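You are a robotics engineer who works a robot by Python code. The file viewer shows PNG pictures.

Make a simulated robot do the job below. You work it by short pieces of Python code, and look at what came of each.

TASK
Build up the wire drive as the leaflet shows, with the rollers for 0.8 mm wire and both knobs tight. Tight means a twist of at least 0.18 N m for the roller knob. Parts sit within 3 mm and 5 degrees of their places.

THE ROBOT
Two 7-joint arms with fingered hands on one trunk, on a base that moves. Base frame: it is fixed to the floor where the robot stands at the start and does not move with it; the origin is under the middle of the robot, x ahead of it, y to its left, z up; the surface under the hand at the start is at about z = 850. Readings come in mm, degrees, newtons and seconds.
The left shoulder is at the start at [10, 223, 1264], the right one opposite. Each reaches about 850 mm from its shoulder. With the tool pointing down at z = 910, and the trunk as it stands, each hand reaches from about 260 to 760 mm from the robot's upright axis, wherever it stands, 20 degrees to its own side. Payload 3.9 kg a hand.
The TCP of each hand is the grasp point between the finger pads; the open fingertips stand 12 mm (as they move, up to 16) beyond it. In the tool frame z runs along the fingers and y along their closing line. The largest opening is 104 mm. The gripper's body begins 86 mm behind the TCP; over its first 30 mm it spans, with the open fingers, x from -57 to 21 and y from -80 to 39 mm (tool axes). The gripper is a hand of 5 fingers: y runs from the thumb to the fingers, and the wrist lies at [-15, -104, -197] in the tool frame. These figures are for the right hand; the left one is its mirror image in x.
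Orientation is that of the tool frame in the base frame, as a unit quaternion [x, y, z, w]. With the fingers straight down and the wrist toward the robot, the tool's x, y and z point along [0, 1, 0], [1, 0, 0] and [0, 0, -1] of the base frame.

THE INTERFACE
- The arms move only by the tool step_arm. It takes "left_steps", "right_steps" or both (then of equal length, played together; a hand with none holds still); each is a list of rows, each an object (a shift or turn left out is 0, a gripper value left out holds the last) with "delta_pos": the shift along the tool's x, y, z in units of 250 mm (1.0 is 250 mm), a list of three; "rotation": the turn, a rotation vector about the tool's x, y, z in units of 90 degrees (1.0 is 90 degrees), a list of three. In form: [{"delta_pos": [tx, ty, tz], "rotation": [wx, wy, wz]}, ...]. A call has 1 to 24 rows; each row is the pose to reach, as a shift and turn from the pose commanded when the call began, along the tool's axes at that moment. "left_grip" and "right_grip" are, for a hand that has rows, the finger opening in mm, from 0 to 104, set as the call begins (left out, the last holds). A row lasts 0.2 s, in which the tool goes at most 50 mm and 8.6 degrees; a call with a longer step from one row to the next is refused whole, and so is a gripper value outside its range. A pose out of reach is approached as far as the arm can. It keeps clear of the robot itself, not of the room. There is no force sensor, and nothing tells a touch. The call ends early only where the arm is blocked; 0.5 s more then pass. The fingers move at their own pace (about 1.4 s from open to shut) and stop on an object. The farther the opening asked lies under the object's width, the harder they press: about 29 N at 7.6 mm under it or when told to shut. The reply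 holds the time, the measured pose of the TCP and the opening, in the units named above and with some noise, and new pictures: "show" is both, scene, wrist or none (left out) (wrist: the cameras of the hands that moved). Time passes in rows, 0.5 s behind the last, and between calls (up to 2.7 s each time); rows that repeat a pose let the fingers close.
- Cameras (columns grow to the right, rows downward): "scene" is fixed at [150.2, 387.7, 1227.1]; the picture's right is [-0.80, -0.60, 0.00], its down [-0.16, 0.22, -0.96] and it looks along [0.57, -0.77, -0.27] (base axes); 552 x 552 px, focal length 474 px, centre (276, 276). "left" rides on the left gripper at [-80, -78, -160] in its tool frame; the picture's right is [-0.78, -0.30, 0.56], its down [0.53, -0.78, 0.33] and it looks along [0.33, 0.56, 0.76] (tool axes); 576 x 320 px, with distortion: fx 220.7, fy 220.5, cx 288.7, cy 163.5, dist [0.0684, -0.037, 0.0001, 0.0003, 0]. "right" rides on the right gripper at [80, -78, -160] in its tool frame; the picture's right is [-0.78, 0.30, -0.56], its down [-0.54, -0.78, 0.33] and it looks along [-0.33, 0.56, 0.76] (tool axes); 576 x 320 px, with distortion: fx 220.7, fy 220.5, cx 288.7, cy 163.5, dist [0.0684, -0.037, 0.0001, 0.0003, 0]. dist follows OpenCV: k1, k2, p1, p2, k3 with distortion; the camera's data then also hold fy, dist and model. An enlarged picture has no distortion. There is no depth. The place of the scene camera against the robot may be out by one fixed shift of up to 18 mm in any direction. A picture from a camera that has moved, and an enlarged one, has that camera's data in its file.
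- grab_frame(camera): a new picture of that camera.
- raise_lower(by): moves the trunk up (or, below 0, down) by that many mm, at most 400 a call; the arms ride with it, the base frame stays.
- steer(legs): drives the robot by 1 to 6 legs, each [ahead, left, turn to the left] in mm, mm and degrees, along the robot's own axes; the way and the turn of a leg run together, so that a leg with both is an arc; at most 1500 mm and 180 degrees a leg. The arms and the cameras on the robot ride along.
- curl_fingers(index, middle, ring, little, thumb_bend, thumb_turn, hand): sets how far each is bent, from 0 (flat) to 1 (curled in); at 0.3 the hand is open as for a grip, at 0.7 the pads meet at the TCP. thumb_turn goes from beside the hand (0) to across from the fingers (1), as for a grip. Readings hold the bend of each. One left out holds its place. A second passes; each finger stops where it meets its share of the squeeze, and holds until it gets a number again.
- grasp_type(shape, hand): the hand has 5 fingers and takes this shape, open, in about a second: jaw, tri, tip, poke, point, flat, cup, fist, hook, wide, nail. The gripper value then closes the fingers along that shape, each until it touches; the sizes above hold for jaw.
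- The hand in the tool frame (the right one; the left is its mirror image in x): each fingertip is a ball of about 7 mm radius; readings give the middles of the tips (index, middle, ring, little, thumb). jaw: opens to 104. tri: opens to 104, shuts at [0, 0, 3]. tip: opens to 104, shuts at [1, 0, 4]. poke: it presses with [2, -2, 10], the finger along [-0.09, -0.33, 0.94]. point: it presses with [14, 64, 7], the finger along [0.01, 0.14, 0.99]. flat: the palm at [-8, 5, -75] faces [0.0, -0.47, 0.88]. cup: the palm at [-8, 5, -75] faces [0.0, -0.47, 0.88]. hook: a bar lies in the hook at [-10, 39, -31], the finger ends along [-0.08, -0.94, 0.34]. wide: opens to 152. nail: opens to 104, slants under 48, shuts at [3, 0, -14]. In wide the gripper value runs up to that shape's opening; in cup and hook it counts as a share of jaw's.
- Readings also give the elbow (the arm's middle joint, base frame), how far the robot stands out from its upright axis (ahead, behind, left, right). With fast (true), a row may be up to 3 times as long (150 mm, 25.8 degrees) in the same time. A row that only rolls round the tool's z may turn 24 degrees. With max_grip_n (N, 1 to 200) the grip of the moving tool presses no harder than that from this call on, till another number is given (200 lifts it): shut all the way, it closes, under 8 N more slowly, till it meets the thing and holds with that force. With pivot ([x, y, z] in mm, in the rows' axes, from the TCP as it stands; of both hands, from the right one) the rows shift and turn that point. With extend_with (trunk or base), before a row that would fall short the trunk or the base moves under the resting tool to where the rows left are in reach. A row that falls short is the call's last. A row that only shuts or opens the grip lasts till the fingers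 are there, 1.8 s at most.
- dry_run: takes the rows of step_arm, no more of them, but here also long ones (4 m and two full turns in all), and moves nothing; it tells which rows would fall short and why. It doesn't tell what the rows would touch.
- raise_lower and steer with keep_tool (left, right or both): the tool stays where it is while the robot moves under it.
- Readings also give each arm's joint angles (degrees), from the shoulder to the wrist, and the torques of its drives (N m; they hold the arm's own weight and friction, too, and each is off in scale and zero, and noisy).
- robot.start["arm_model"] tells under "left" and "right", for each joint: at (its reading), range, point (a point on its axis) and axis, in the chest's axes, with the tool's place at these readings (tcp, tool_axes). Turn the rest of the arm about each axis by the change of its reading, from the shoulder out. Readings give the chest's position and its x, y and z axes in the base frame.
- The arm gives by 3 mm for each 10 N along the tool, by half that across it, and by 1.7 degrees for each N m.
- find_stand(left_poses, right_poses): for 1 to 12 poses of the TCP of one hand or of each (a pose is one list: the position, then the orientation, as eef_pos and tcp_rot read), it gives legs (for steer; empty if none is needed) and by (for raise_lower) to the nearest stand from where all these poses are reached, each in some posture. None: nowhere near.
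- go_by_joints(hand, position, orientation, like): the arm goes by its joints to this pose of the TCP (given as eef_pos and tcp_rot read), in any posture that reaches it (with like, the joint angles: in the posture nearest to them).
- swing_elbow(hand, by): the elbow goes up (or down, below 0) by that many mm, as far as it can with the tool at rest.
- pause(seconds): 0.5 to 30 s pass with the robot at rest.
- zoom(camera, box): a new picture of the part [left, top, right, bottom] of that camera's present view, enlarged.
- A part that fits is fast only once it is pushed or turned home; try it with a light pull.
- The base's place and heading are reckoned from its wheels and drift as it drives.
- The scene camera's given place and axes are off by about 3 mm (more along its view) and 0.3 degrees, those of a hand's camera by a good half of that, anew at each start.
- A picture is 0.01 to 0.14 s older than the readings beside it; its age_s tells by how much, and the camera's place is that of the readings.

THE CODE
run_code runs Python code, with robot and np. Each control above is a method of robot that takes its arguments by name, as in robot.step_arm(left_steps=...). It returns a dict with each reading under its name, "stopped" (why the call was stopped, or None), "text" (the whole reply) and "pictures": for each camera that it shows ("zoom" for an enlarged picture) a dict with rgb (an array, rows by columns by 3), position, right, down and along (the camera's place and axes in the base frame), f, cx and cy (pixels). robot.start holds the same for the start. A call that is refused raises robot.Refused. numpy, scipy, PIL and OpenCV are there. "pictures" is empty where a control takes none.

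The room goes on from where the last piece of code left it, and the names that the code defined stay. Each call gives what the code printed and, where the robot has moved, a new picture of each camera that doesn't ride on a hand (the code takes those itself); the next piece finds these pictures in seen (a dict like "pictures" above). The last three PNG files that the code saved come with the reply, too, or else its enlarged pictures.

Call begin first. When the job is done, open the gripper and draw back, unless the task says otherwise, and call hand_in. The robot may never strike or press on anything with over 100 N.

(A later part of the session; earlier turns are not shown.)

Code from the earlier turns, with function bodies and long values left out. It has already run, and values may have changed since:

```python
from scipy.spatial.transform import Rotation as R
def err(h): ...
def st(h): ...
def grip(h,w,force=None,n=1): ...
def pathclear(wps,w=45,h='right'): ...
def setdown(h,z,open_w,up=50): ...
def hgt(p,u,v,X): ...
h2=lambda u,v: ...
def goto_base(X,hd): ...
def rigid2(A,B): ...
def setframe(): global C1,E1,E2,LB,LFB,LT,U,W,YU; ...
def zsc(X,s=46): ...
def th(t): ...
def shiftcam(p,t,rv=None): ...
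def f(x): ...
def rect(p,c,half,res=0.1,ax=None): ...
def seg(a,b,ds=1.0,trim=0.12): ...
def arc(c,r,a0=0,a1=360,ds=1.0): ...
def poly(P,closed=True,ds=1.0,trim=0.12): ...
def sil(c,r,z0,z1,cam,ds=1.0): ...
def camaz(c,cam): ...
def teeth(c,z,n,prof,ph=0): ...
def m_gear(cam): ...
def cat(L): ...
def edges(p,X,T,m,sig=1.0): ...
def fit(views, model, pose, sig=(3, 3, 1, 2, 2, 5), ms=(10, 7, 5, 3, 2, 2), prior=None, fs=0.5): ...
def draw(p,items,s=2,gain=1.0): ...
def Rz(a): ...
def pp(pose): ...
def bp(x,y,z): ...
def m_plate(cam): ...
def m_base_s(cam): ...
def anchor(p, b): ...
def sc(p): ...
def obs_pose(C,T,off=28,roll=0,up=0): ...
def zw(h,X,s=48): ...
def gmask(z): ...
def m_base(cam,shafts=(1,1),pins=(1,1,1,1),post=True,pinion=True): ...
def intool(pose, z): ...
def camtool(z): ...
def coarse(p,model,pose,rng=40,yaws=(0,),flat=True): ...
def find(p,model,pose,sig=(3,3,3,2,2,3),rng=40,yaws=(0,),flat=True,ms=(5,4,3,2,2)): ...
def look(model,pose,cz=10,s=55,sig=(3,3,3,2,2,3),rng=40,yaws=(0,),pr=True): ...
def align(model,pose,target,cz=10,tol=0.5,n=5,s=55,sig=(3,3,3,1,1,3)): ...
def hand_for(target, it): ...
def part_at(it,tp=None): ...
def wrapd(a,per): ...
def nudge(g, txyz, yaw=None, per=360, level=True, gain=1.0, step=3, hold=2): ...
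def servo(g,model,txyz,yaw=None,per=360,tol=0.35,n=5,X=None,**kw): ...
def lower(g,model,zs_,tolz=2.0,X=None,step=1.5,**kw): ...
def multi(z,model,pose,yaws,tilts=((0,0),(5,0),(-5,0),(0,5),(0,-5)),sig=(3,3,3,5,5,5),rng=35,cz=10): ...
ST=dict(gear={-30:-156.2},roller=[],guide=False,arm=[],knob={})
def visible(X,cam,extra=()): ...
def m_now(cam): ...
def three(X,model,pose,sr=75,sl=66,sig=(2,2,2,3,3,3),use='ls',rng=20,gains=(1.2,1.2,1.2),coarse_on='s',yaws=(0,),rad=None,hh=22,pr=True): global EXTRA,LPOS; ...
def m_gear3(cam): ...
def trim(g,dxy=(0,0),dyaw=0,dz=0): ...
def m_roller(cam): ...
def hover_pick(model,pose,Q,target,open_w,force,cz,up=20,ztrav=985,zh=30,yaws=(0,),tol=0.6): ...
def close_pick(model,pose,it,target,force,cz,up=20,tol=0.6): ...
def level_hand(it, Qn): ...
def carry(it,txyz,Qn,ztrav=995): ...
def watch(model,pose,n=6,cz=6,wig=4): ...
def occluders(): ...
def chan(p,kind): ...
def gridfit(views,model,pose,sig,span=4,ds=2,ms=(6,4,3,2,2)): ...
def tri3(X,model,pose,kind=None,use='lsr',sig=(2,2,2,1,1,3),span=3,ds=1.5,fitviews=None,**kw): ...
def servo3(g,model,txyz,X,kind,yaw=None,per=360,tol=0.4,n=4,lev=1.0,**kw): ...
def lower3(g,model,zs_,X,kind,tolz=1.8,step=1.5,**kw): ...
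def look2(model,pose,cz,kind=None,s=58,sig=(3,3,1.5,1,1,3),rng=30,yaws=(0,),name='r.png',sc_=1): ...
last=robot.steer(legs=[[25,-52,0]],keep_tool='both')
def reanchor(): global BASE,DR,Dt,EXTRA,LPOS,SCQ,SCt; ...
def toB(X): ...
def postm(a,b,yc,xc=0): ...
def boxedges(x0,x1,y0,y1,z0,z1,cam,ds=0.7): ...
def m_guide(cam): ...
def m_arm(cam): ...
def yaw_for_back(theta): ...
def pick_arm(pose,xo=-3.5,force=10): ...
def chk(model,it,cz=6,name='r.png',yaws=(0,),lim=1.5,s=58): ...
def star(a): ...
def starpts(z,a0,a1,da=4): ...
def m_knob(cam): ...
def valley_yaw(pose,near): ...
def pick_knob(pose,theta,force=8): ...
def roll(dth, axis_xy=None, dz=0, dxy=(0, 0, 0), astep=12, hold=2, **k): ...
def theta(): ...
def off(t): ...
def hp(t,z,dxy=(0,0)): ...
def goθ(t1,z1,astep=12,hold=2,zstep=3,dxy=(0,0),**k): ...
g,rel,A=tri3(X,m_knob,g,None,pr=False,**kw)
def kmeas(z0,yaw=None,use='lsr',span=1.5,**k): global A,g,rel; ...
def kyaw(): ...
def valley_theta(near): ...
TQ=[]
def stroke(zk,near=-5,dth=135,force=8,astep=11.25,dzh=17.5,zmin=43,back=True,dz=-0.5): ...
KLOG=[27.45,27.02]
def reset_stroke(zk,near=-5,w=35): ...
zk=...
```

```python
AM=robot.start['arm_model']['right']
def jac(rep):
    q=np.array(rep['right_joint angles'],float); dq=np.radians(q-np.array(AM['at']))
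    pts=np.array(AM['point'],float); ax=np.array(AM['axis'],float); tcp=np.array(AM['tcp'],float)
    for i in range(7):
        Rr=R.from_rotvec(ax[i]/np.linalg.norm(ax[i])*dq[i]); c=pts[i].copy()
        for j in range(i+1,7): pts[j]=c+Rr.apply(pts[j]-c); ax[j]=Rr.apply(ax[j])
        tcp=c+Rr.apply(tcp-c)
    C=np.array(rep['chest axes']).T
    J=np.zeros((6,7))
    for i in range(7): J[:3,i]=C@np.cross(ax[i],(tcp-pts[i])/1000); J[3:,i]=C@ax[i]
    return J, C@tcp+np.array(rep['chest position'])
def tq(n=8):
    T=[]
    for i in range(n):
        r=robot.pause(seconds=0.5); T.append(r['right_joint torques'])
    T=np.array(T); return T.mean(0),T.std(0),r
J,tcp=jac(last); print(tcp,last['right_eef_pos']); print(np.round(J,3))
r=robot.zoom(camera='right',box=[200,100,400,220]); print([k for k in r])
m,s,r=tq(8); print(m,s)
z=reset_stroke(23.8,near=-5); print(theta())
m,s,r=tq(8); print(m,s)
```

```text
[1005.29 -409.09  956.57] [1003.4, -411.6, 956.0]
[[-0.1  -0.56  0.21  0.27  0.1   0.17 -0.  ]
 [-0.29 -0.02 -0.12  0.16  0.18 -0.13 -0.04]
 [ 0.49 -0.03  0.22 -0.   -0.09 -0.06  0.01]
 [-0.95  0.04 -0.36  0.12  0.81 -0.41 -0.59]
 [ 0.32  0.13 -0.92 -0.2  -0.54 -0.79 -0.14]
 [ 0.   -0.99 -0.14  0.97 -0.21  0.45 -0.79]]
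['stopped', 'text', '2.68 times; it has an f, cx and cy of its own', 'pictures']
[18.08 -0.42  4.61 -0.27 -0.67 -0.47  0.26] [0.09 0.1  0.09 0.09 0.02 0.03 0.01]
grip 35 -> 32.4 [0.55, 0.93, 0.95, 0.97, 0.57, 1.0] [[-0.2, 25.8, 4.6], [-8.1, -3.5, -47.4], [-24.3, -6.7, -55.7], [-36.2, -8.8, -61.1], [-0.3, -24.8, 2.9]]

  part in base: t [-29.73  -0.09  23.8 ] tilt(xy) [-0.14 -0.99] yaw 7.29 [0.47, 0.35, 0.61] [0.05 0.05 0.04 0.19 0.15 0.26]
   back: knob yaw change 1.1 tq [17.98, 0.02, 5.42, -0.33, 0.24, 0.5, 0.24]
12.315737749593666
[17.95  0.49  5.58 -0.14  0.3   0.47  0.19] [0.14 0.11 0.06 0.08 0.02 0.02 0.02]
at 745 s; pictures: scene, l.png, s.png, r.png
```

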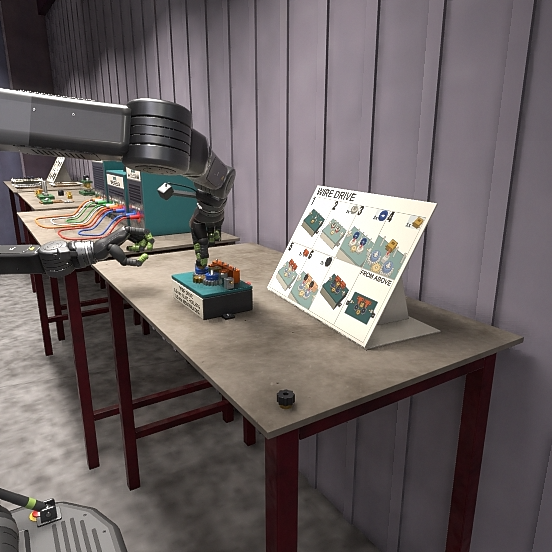

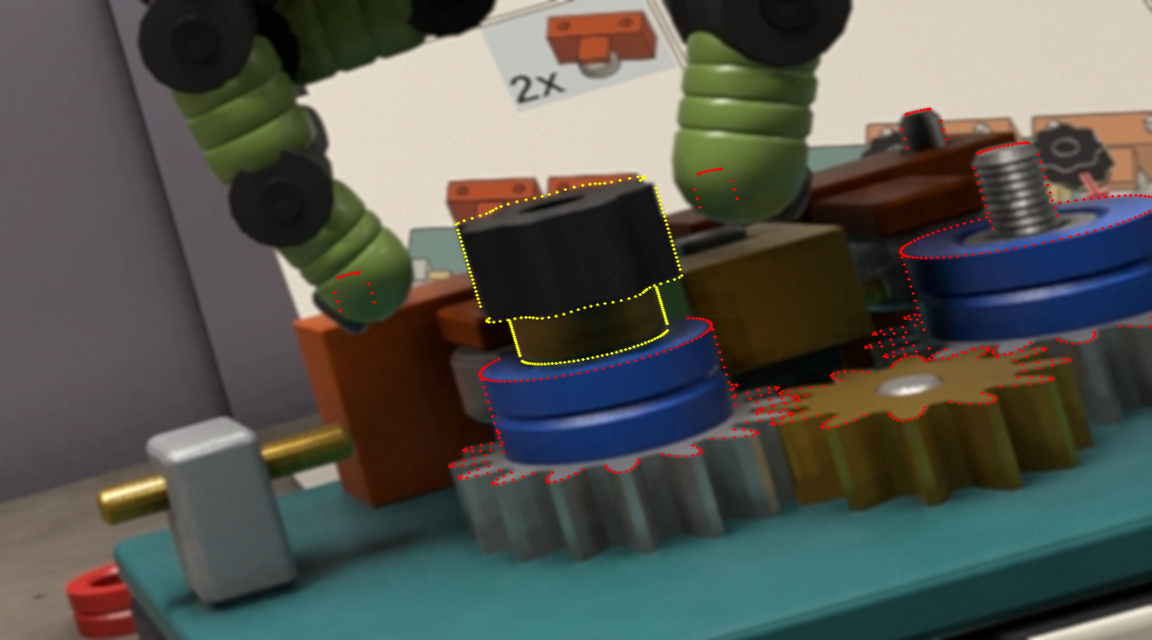

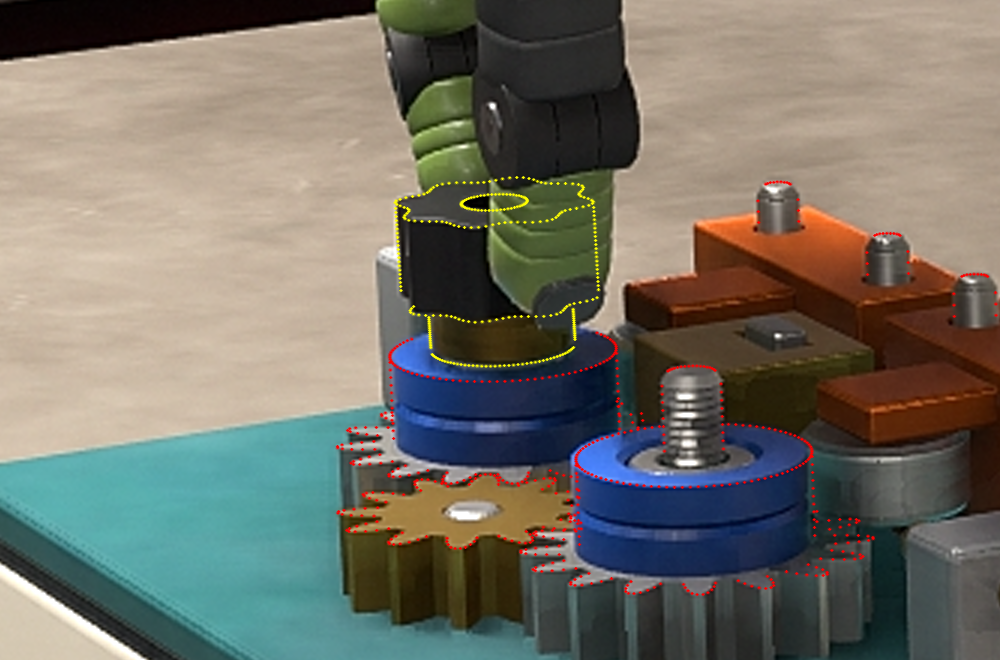

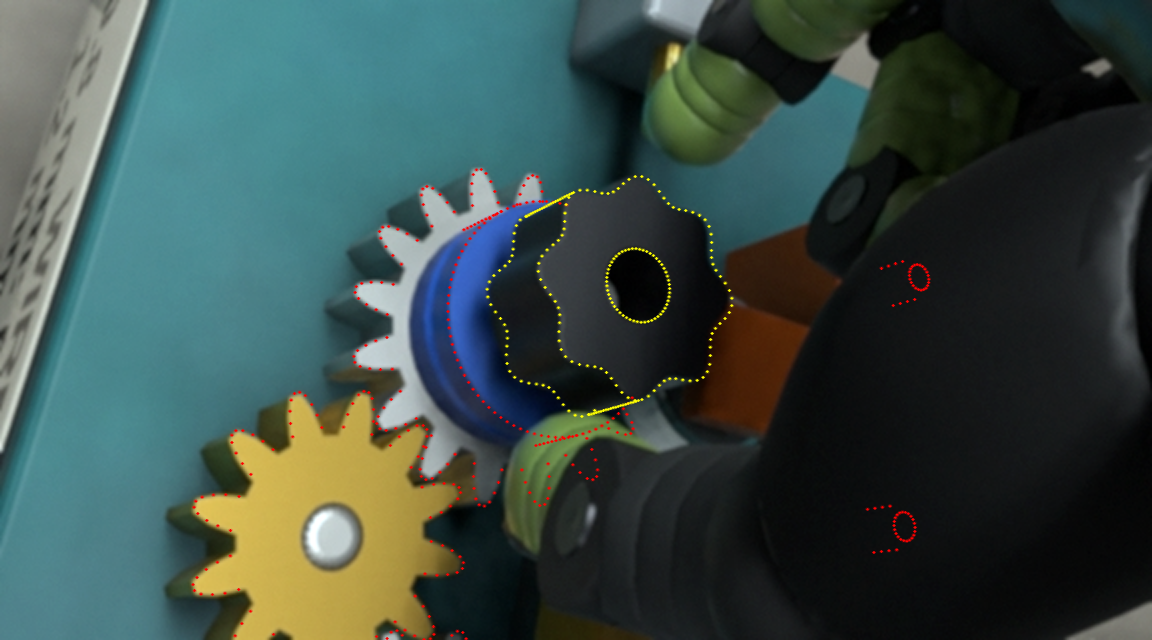

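```python
ZH=43
def stepwise(n=6,d=22.5,force=8,near=-5,lagmax=7,zk=23.6,regrip=True):
    if regrip:
        goθ(valley_theta(near),ZH,astep=15,hold=1); grip('right',0,force=force,n=3)
    t0=theta(); y0=kyaw(); turned=0
    for i in range(n):
        yp=kyaw(); goθ(theta()+d,ZH,astep=7.5,hold=2); m,s,r=tq(3)
        import io,contextlib
        with contextlib.redirect_stdout(io.StringIO()): kmeas(zk,yaw=yp-d*0.7,sig=(.5,.5,1,.3,.3,5))
        turned+=wrapd(yp-kyaw()-d*0.7,45)+d*0.7; lag=theta()-t0-turned
        print('θ %.1f turned %.1f lag %.1f z %.2f'%(theta(),turned,lag,rel[0][2]),'tq',m,'w',last['right_width'],last['right_fingertips'][0],last['right_fingertips'][4])
        if lag>lagmax: return True
    return False
stepwise()
```

```text
grip 0 -> 20.1 [0.62, 0.99, 1.0, 1.0, 0.62, 1.0] [[0.6, 16.5, 4.0], [-7.5, -2.9, -56.1], [-23.9, -6.8, -63.1], [-35.7, -6.6, -67.4], [0.2, -19.9, 3.3]]
θ 35.9 turned 15.5 lag 7.0 z 23.62 tq [17.73 -0.34  6.04 -0.19  0.2   0.85  0.29] w 20.7 [0.6, 16.5, 4.0] [-1.3, -19.4, 3.1]
at 750 s; pictures: scene, l.png, s.png, r.png
```

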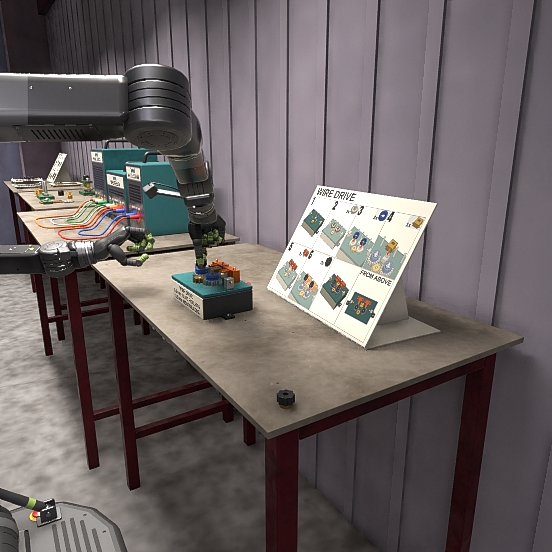

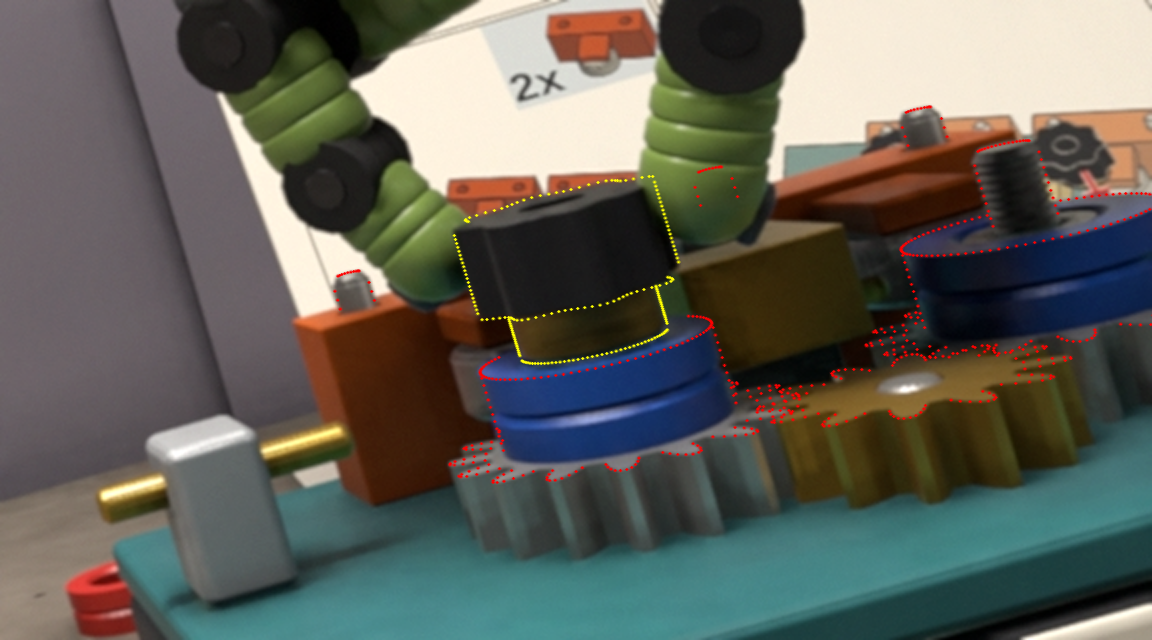

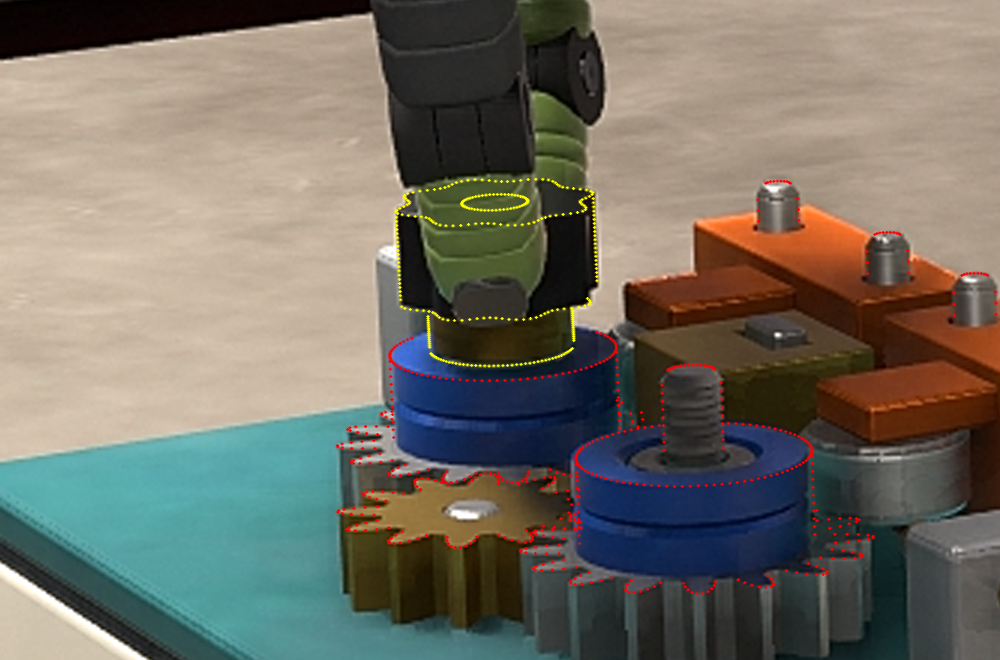

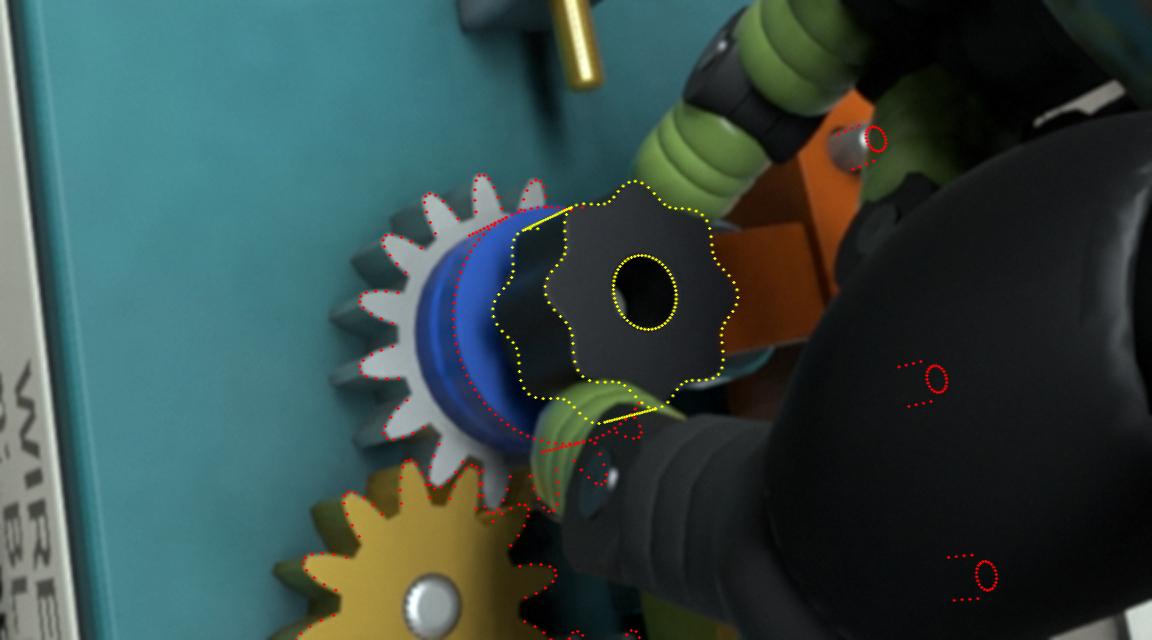

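```python
stepwise(n=5,regrip=False,lagmax=8)
```

```text
θ 58.4 turned 23.5 lag -1.0 z 23.63 tq [17.28 -1.31  6.45  0.66 -0.06  0.94  0.34] w 19.3 [0.6, 16.5, 4.0] [-1.3, -19.4, 3.1]
θ 80.9 turned 46.0 lag -1.0 z 23.61 tq [16.95 -2.13  6.48  0.73 -0.45  0.82  0.37] w 18.4 [-0.2, 15.7, 4.3] [-1.3, -19.4, 3.1]
θ 103.4 turned 69.0 lag -1.5 z 23.49 tq [17.78 -1.62  6.44  0.03 -0.89  0.5   0.36] w 18.7 [-0.2, 15.7, 4.3] [-0.8, -18.7, 3.2]
θ 125.9 turned 90.5 lag -0.5 z 23.44 tq [17.84 -1.81  5.85  0.08 -0.86  0.33  0.36] w 18.7 [-0.2, 15.7, 4.3] [-0.8, -18.7, 3.2]
θ 148.4 turned 116.2 lag -3.7 z 23.43 tq [19.02 -1.35  5.29 -0.14 -0.94 -0.23  0.32] w 18.7 [-0.2, 15.7, 4.3] [-0.8, -18.7, 3.2]
at 763 s; pictures: scene, l.png, s.png, r.png
```

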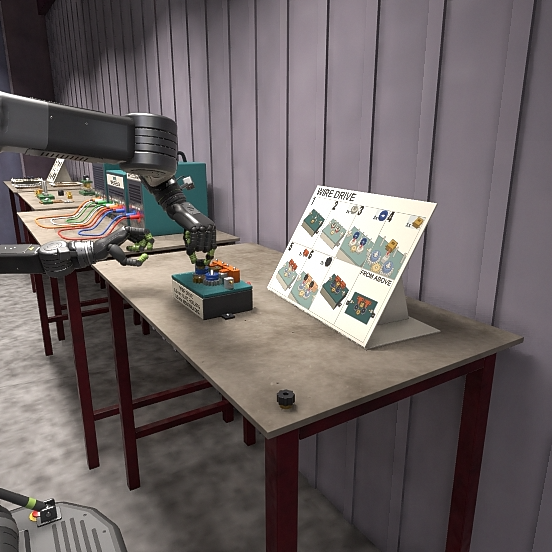

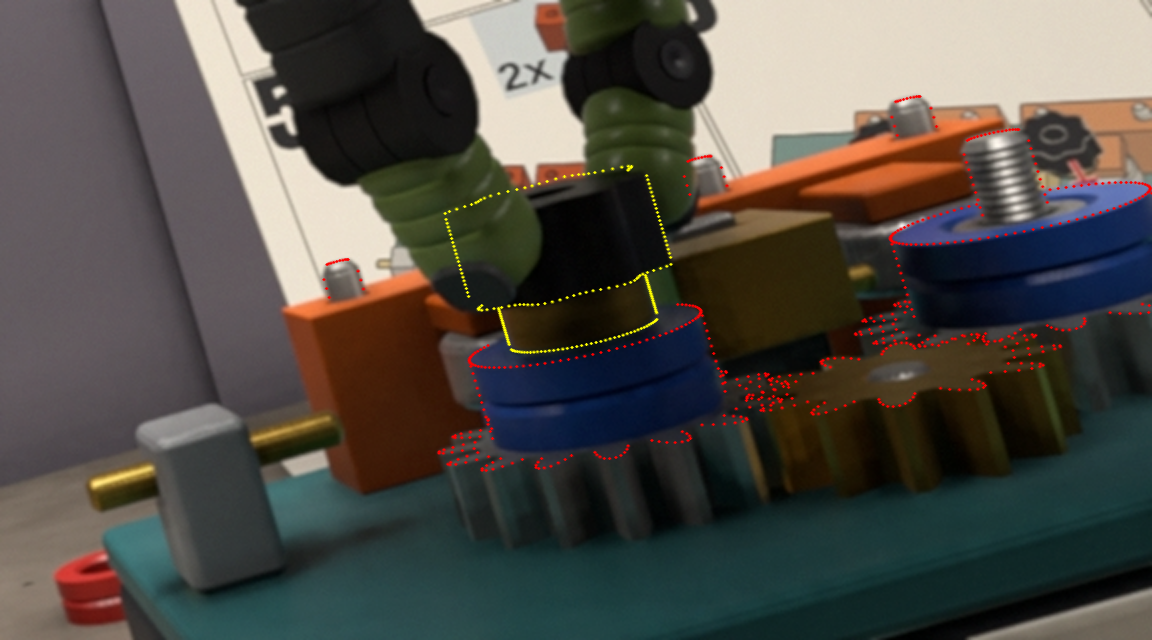

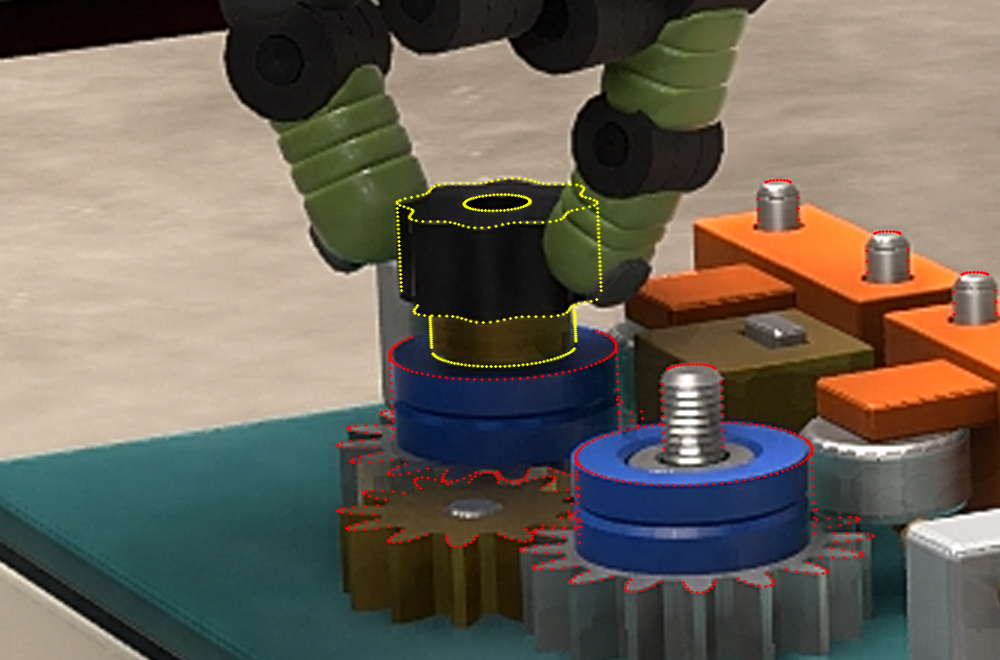

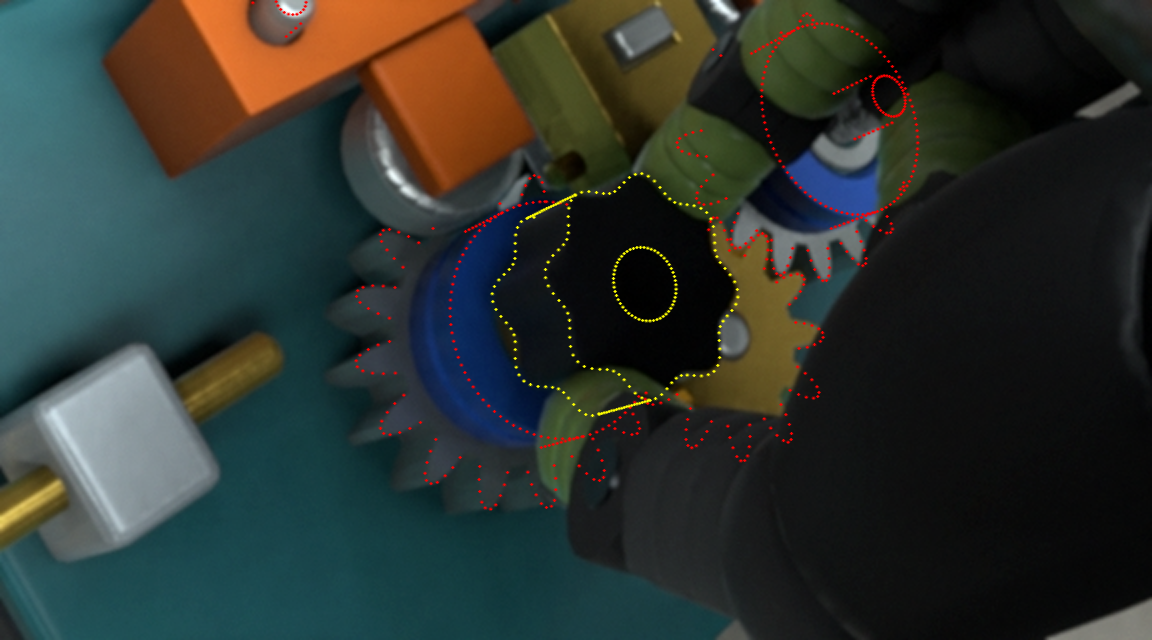

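```python
def wrench(dt,rep):
    J,_=jac(rep); s=np.array([.25,.25,.2,.2,.04,.04,.025])
    prior=np.diag(1/np.array([10,10,10,.08,.08,1.0]))
    Am=np.vstack([J.T/s[:,None],prior]); b=np.r_[dt/s,np.zeros(6)]
    W,*_=np.linalg.lstsq(Am,b,rcond=None); C=np.linalg.inv(Am.T@Am)
    return W,np.sqrt(np.diag(C)),dt-J.T@W
m1,s,r=tq(6); grip('right',35,n=2); m0,s,r=tq(6); print(m1,m0); print(*wrench(m1-m0,r),sep='\n')
z=reset_stroke(23.4,near=-5)
stepwise(n=6,zk=23.1,lagmax=11)
```

```text
grip 35 -> 34.8 [0.55, 0.94, 0.95, 0.96, 0.56, 1.0] [[0.0, 25.5, 4.3], [-8.2, -3.4, -48.0], [-24.8, -8.1, -56.5], [-35.8, -7.8, -62.2], [0.5, -26.0, 3.2]]
[19.06 -1.15  5.33 -0.16 -0.92 -0.2   0.31] [17.53 -0.28  4.33 -0.09 -0.47 -0.68  0.18]
[ 1.59 -2.57  1.75  0.01 -0.01 -0.03]
[0.33 0.41 0.43 0.07 0.07 0.05]
[ 0.08 -0.01 -0.05 -0.03  0.    0.   -0.  ]
grip 35 -> 34.8 [0.55, 0.93, 0.95, 0.96, 0.56, 1.0] [[0.0, 25.5, 4.3], [-8.8, -3.7, -46.9], [-24.8, -8.1, -56.5], [-35.8, -7.8, -62.2], [0.5, -26.0, 3.2]]

  part in base: t [-29.77  -0.08  23.38] tilt(xy) [ 0.04 -1.08] yaw -122.52 [0.52, 0.38, 0.69] [0.05 0.06 0.03 0.18 0.15 0.27]
   back: knob yaw change -1.9 tq [17.75, 0.02, 5.32, -0.33, 0.23, 0.44, 0.24]
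grip 0 -> 21.8 [0.62, 0.97, 0.99, 1.0, 0.62, 1.0] [[0.1, 17.4, 4.2], [-8.1, -2.5, -53.0], [-24.0, -6.6, -61.4], [-35.7, -7.7, -66.3], [-0.3, -19.5, 2.7]]
θ 30.7 turned 16.5 lag 6.0 z 23.27 tq [17.19 -0.6   5.9   0.03  0.32  0.83  0.28] w 21.6 [-0.4, 15.6, 3.9] [-0.1, -18.6, 2.5]
θ 53.2 turned 39.1 lag 5.9 z 23.21 tq [16.83 -1.38  6.1  -0.06 -0.13  1.03  0.33] w 21.6 [-0.4, 15.6, 3.9] [-0.2, -19.9, 3.1]
θ 75.7 turned 61.8 lag 5.7 z 23.16 tq [16.94 -1.57  6.22  0.45 -0.44  0.67  0.32] w 20.2 [-0.2, 16.7, 4.1] [0.6, -19.3, 2.9]
θ 98.2 turned 80.0 lag 10.0 z 23.08 tq [16.93 -1.34  5.7   0.28 -0.54  0.4   0.29] w 20.5 [1.4, 15.5, 3.9] [-0.8, -19.0, 3.2]
θ 120.7 turned 103.3 lag 9.2 z 23.05 tq [17.01 -1.44  5.35  0.14 -0.55  0.1   0.26] w 18.9 [1.0, 17.3, 4.0] [1.1, -19.1, 2.9]
θ 143.2 turned 126.7 lag 8.3 z 23.05 tq [18.34  0.11  4.75 -0.52 -0.66 -0.9   0.21] w 23.4 [-0.3, 16.7, 3.4] [1.3, -20.4, 3.0]
at 793 s; pictures: scene, l.png, s.png, r.png
```

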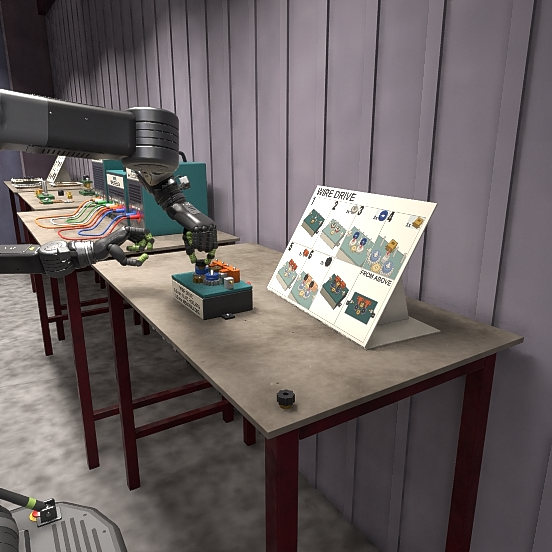

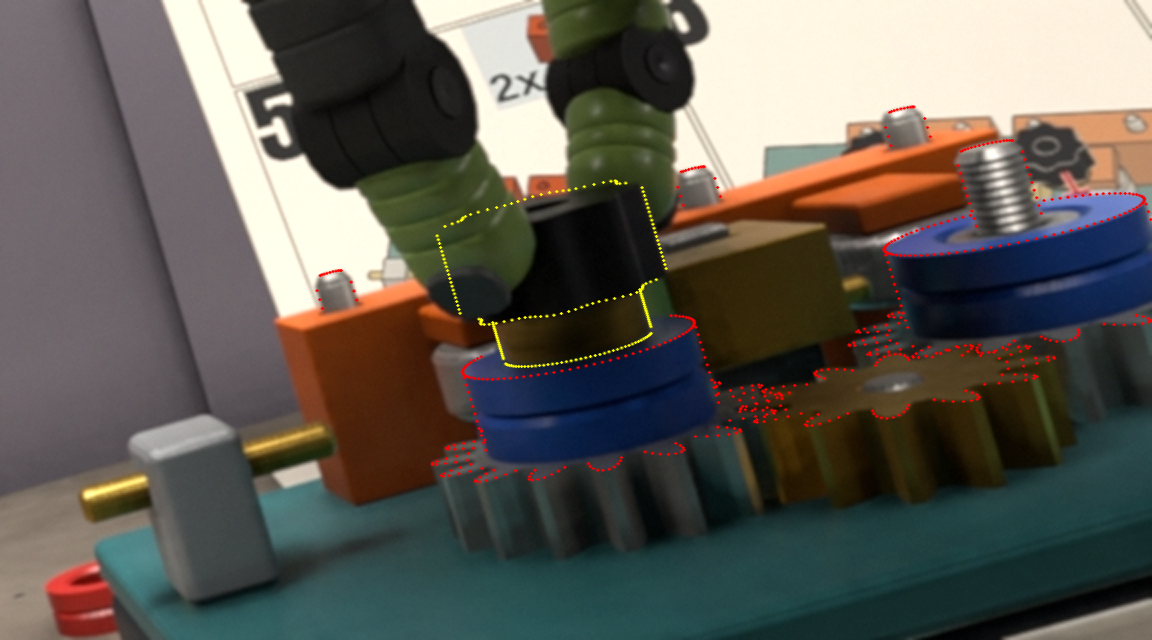

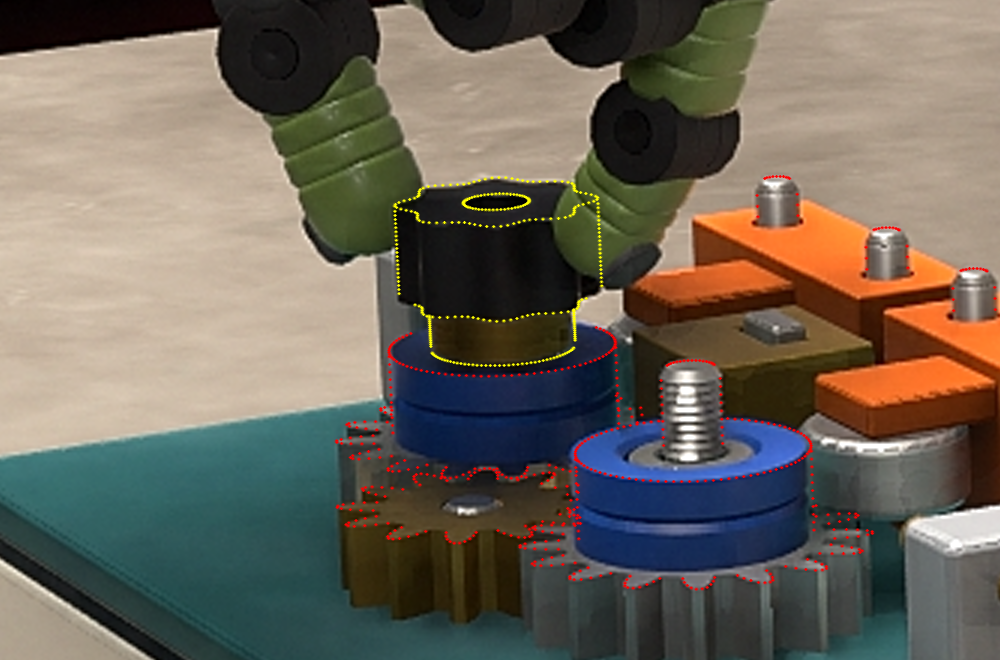

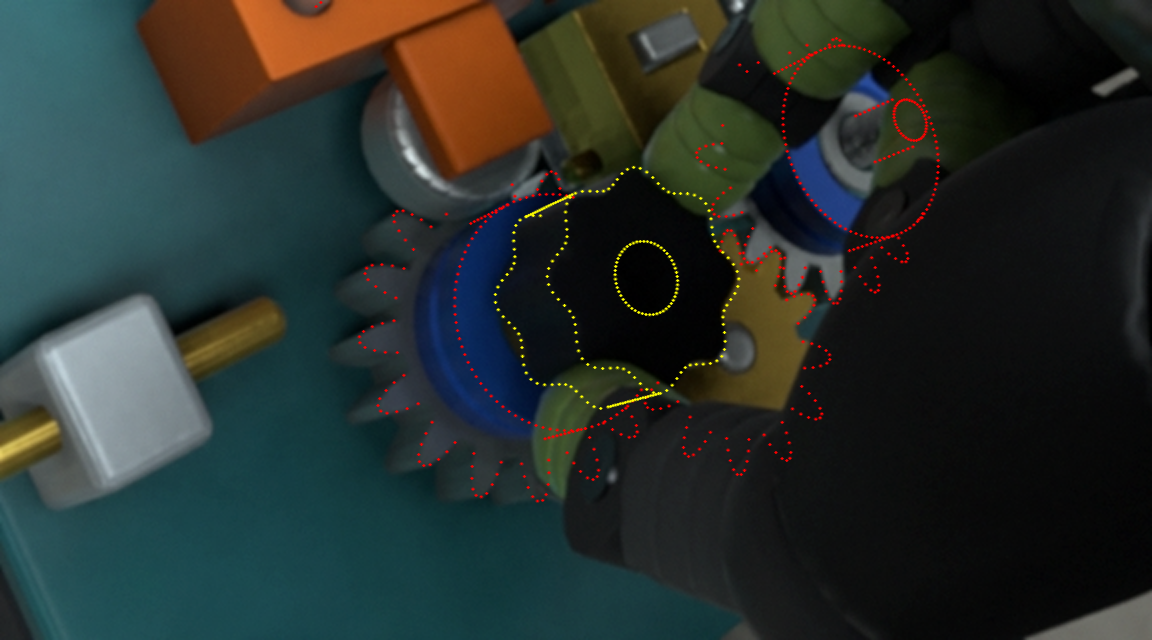

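```python
m1,s,r=tq(6); grip('right',35,n=2); m0,s,r=tq(6); print(m1,m0); print(*wrench(m1-m0,r),sep='\n')
z=reset_stroke(23.0,near=10)
print(ST)
```

```text
grip 35 -> 35.1 [0.56, 0.93, 0.96, 0.96, 0.57, 1.0] [[0.0, 24.5, 4.7], [-8.6, -5.0, -47.3], [-24.7, -5.9, -57.0], [-36.4, -7.6, -62.3], [-0.6, -25.0, 3.5]]
[18.21  0.25  4.6  -0.47 -0.63 -0.93  0.18] [17.42 -0.12  4.37 -0.3  -0.49 -0.65  0.18]
[-0.73  0.39  1.75  0.01 -0.   -0.01]
[0.33 0.41 0.44 0.07 0.07 0.05]
[-0.01  0.01  0.03 -0.03  0.    0.   -0.  ]
grip 35 -> 35.5 [0.56, 0.93, 0.95, 0.96, 0.57, 1.0] [[0.0, 24.5, 4.7], [-8.7, -4.0, -47.3], [-25.2, -6.7, -55.4], [-36.4, -7.6, -62.3], [-0.6, -25.0, 3.5]]

  part in base: t [-29.67  -0.04  22.98] tilt(xy) [-0.14 -1.09] yaw 112.78 [0.36, 0.45, 0.65] [0.05 0.06 0.03 0.17 0.16 0.28]
   back: knob yaw change -2.0 tq [18.04, 0.23, 5.35, -0.13, 0.38, 0.36, 0.22]
{'gear': {-30: -156.2, 30: 178.3}, 'roller': [30, -30], 'guide': True, 'arm': [-30, 30], 'knob': {}}
at 804 s; pictures: scene, l.png, s.png, r.png
```

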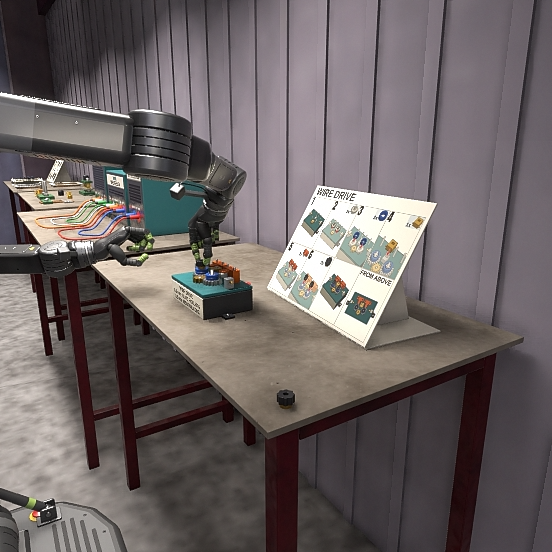

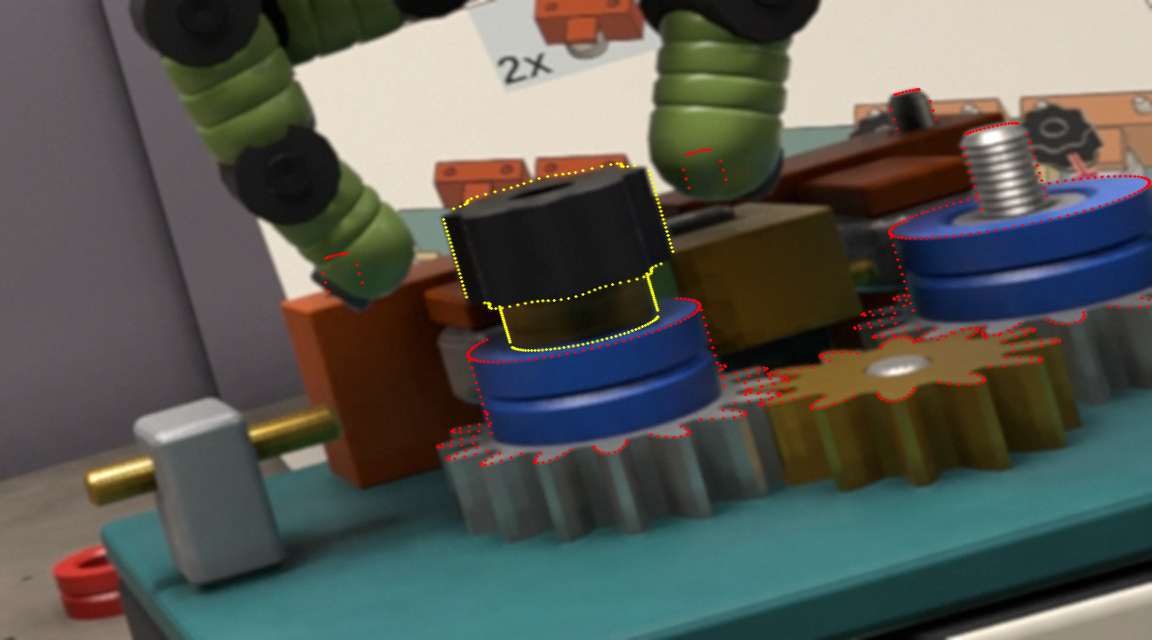

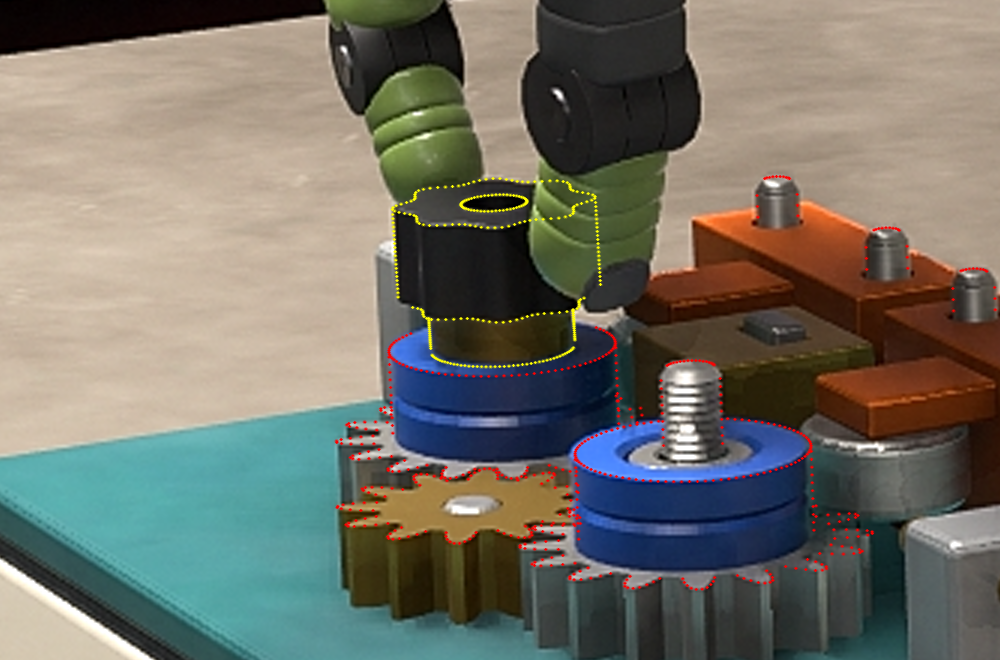

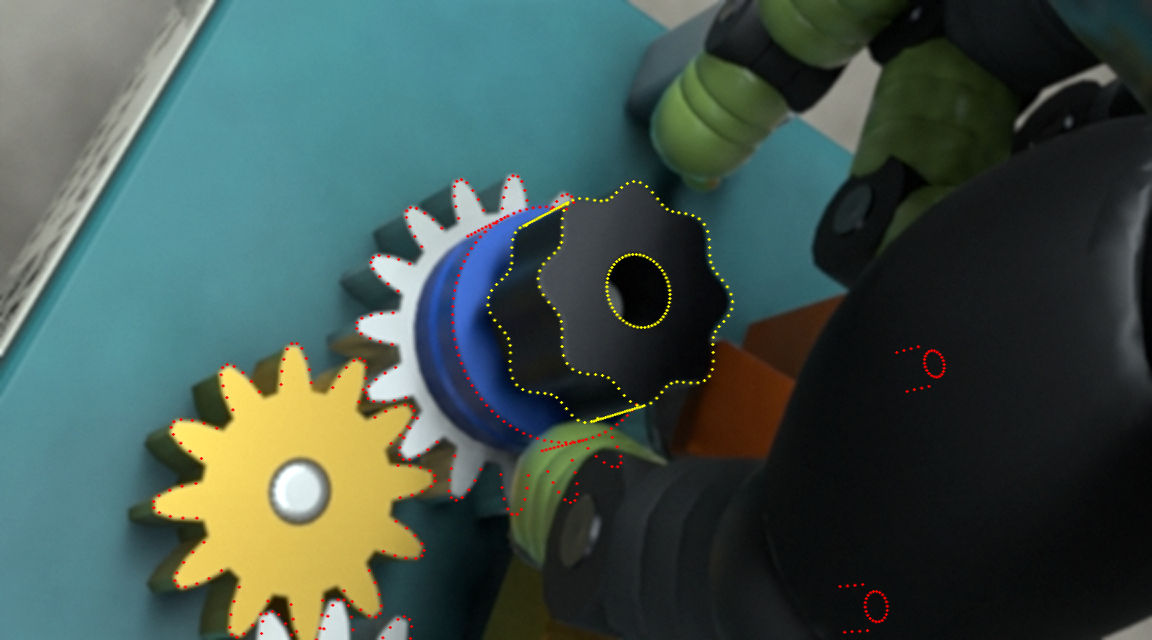

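```python
stepwise(n=6,zk=22.9,lagmax=13,near=0)
```

```text
grip 0 -> 22.2 [0.62, 1.0, 1.0, 1.0, 0.62, 1.0] [[-0.2, 17.0, 3.6], [-9.5, -2.1, -58.7], [-25.1, -5.8, -65.5], [-36.8, -6.1, -69.8], [0.1, -17.9, 3.1]]
θ 20.4 turned 15.1 lag 7.4 z 22.87 tq [19.41  0.21  6.92 -0.68  0.23  1.07  0.21] w 20.8 [-0.2, 17.0, 3.6] [-2.5, -17.9, 2.8]
θ 42.9 turned 30.4 lag 14.6 z 22.92 tq [18.07 -0.4   6.52 -1.61 -0.16  0.99  0.3 ] w 18.3 [-0.2, 17.0, 3.6] [-2.3, -18.3, 3.0]
at 813 s; pictures: scene, l.png, s.png, r.png
```

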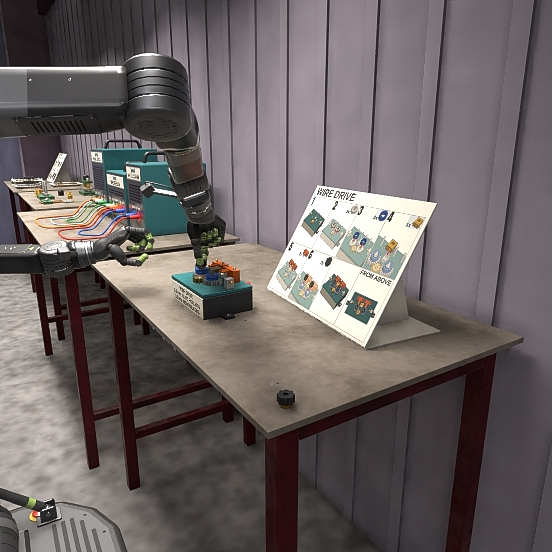

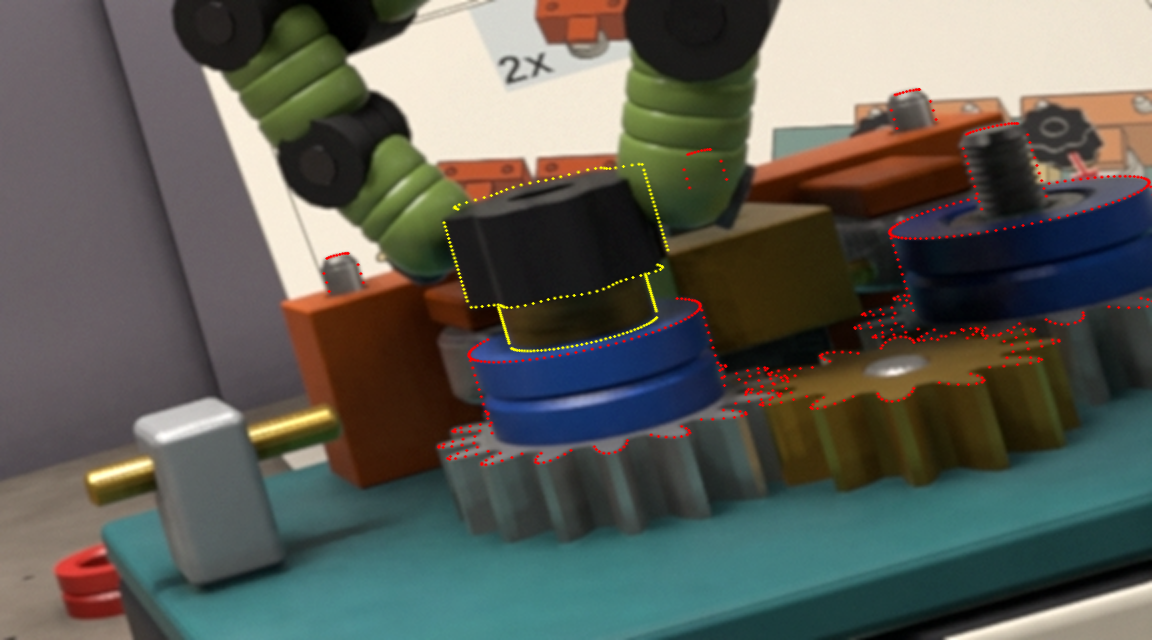

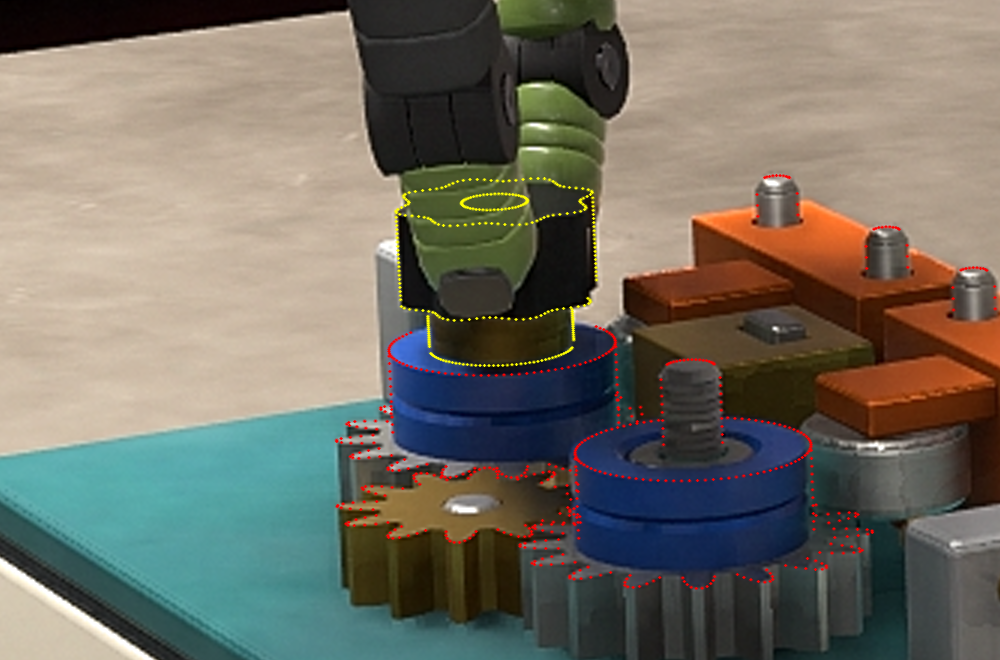

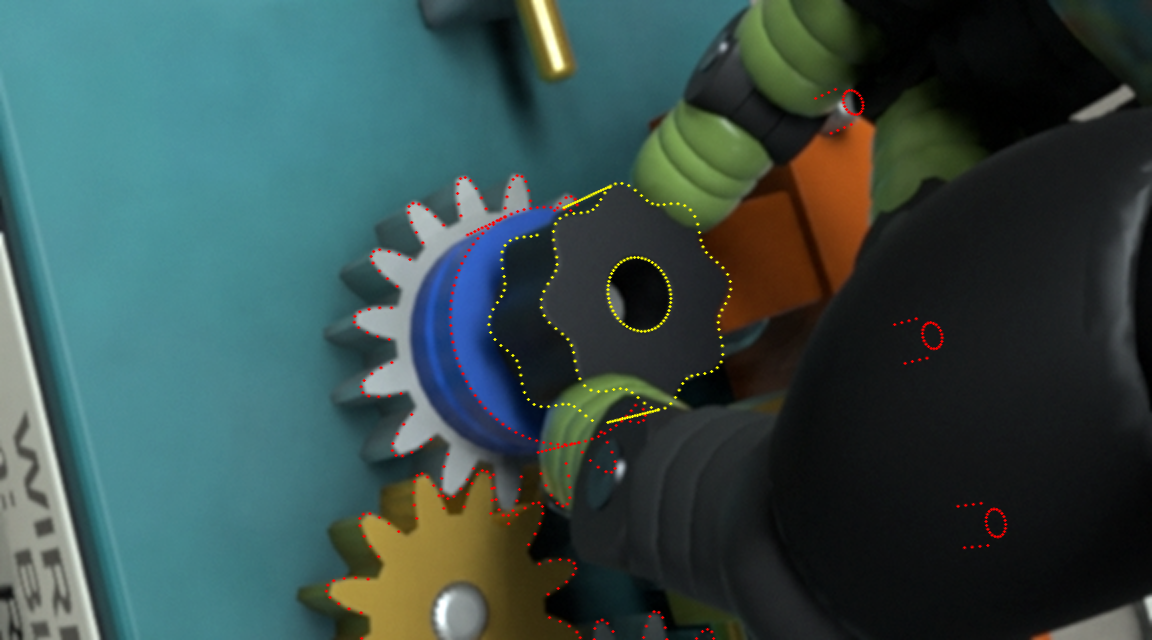

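```python
import io,contextlib
def kq(zk=22.9,yaw=None):
    with contextlib.redirect_stdout(io.StringIO()): kmeas(zk,yaw=yaw,sig=(.5,.5,1,.3,.3,5))
    return kyaw()
def let_go():
    y1=kyaw(); m1,s,r=tq(8); grip('right',35,n=2); m0,s,r=tq(8); W,sd,res=wrench(m1-m0,r)
    print('F',W[:3],'M',W[3:],'sd',sd[5].round(3),'res',res,'dtau',m1-m0); print('yaw held',round(y1,1),'free',round(kq(yaw=y1),1),'z',rel[0][2].round(2))
    return W
W=let_go()
```

```text
grip 35 -> 35.8 [0.56, 0.93, 0.95, 0.97, 0.56, 1.0] [[0.8, 24.8, 3.8], [-8.9, -4.4, -48.0], [-24.2, -7.8, -56.9], [-35.5, -8.9, -63.0], [0.3, -26.5, 2.5]]
F [ 2.4  -2.01  0.36] M [ 0.01 -0.02 -0.13] sd 0.053 res [-0.01  0.04 -0.   -0.04  0.01  0.   -0.  ] dtau [ 0.51 -0.95  1.2  -0.05  0.07  0.61  0.19]
yaw held 82.4 free 83.2 z 22.82
at 822 s; pictures: scene, l.png, s.png, r.png
```

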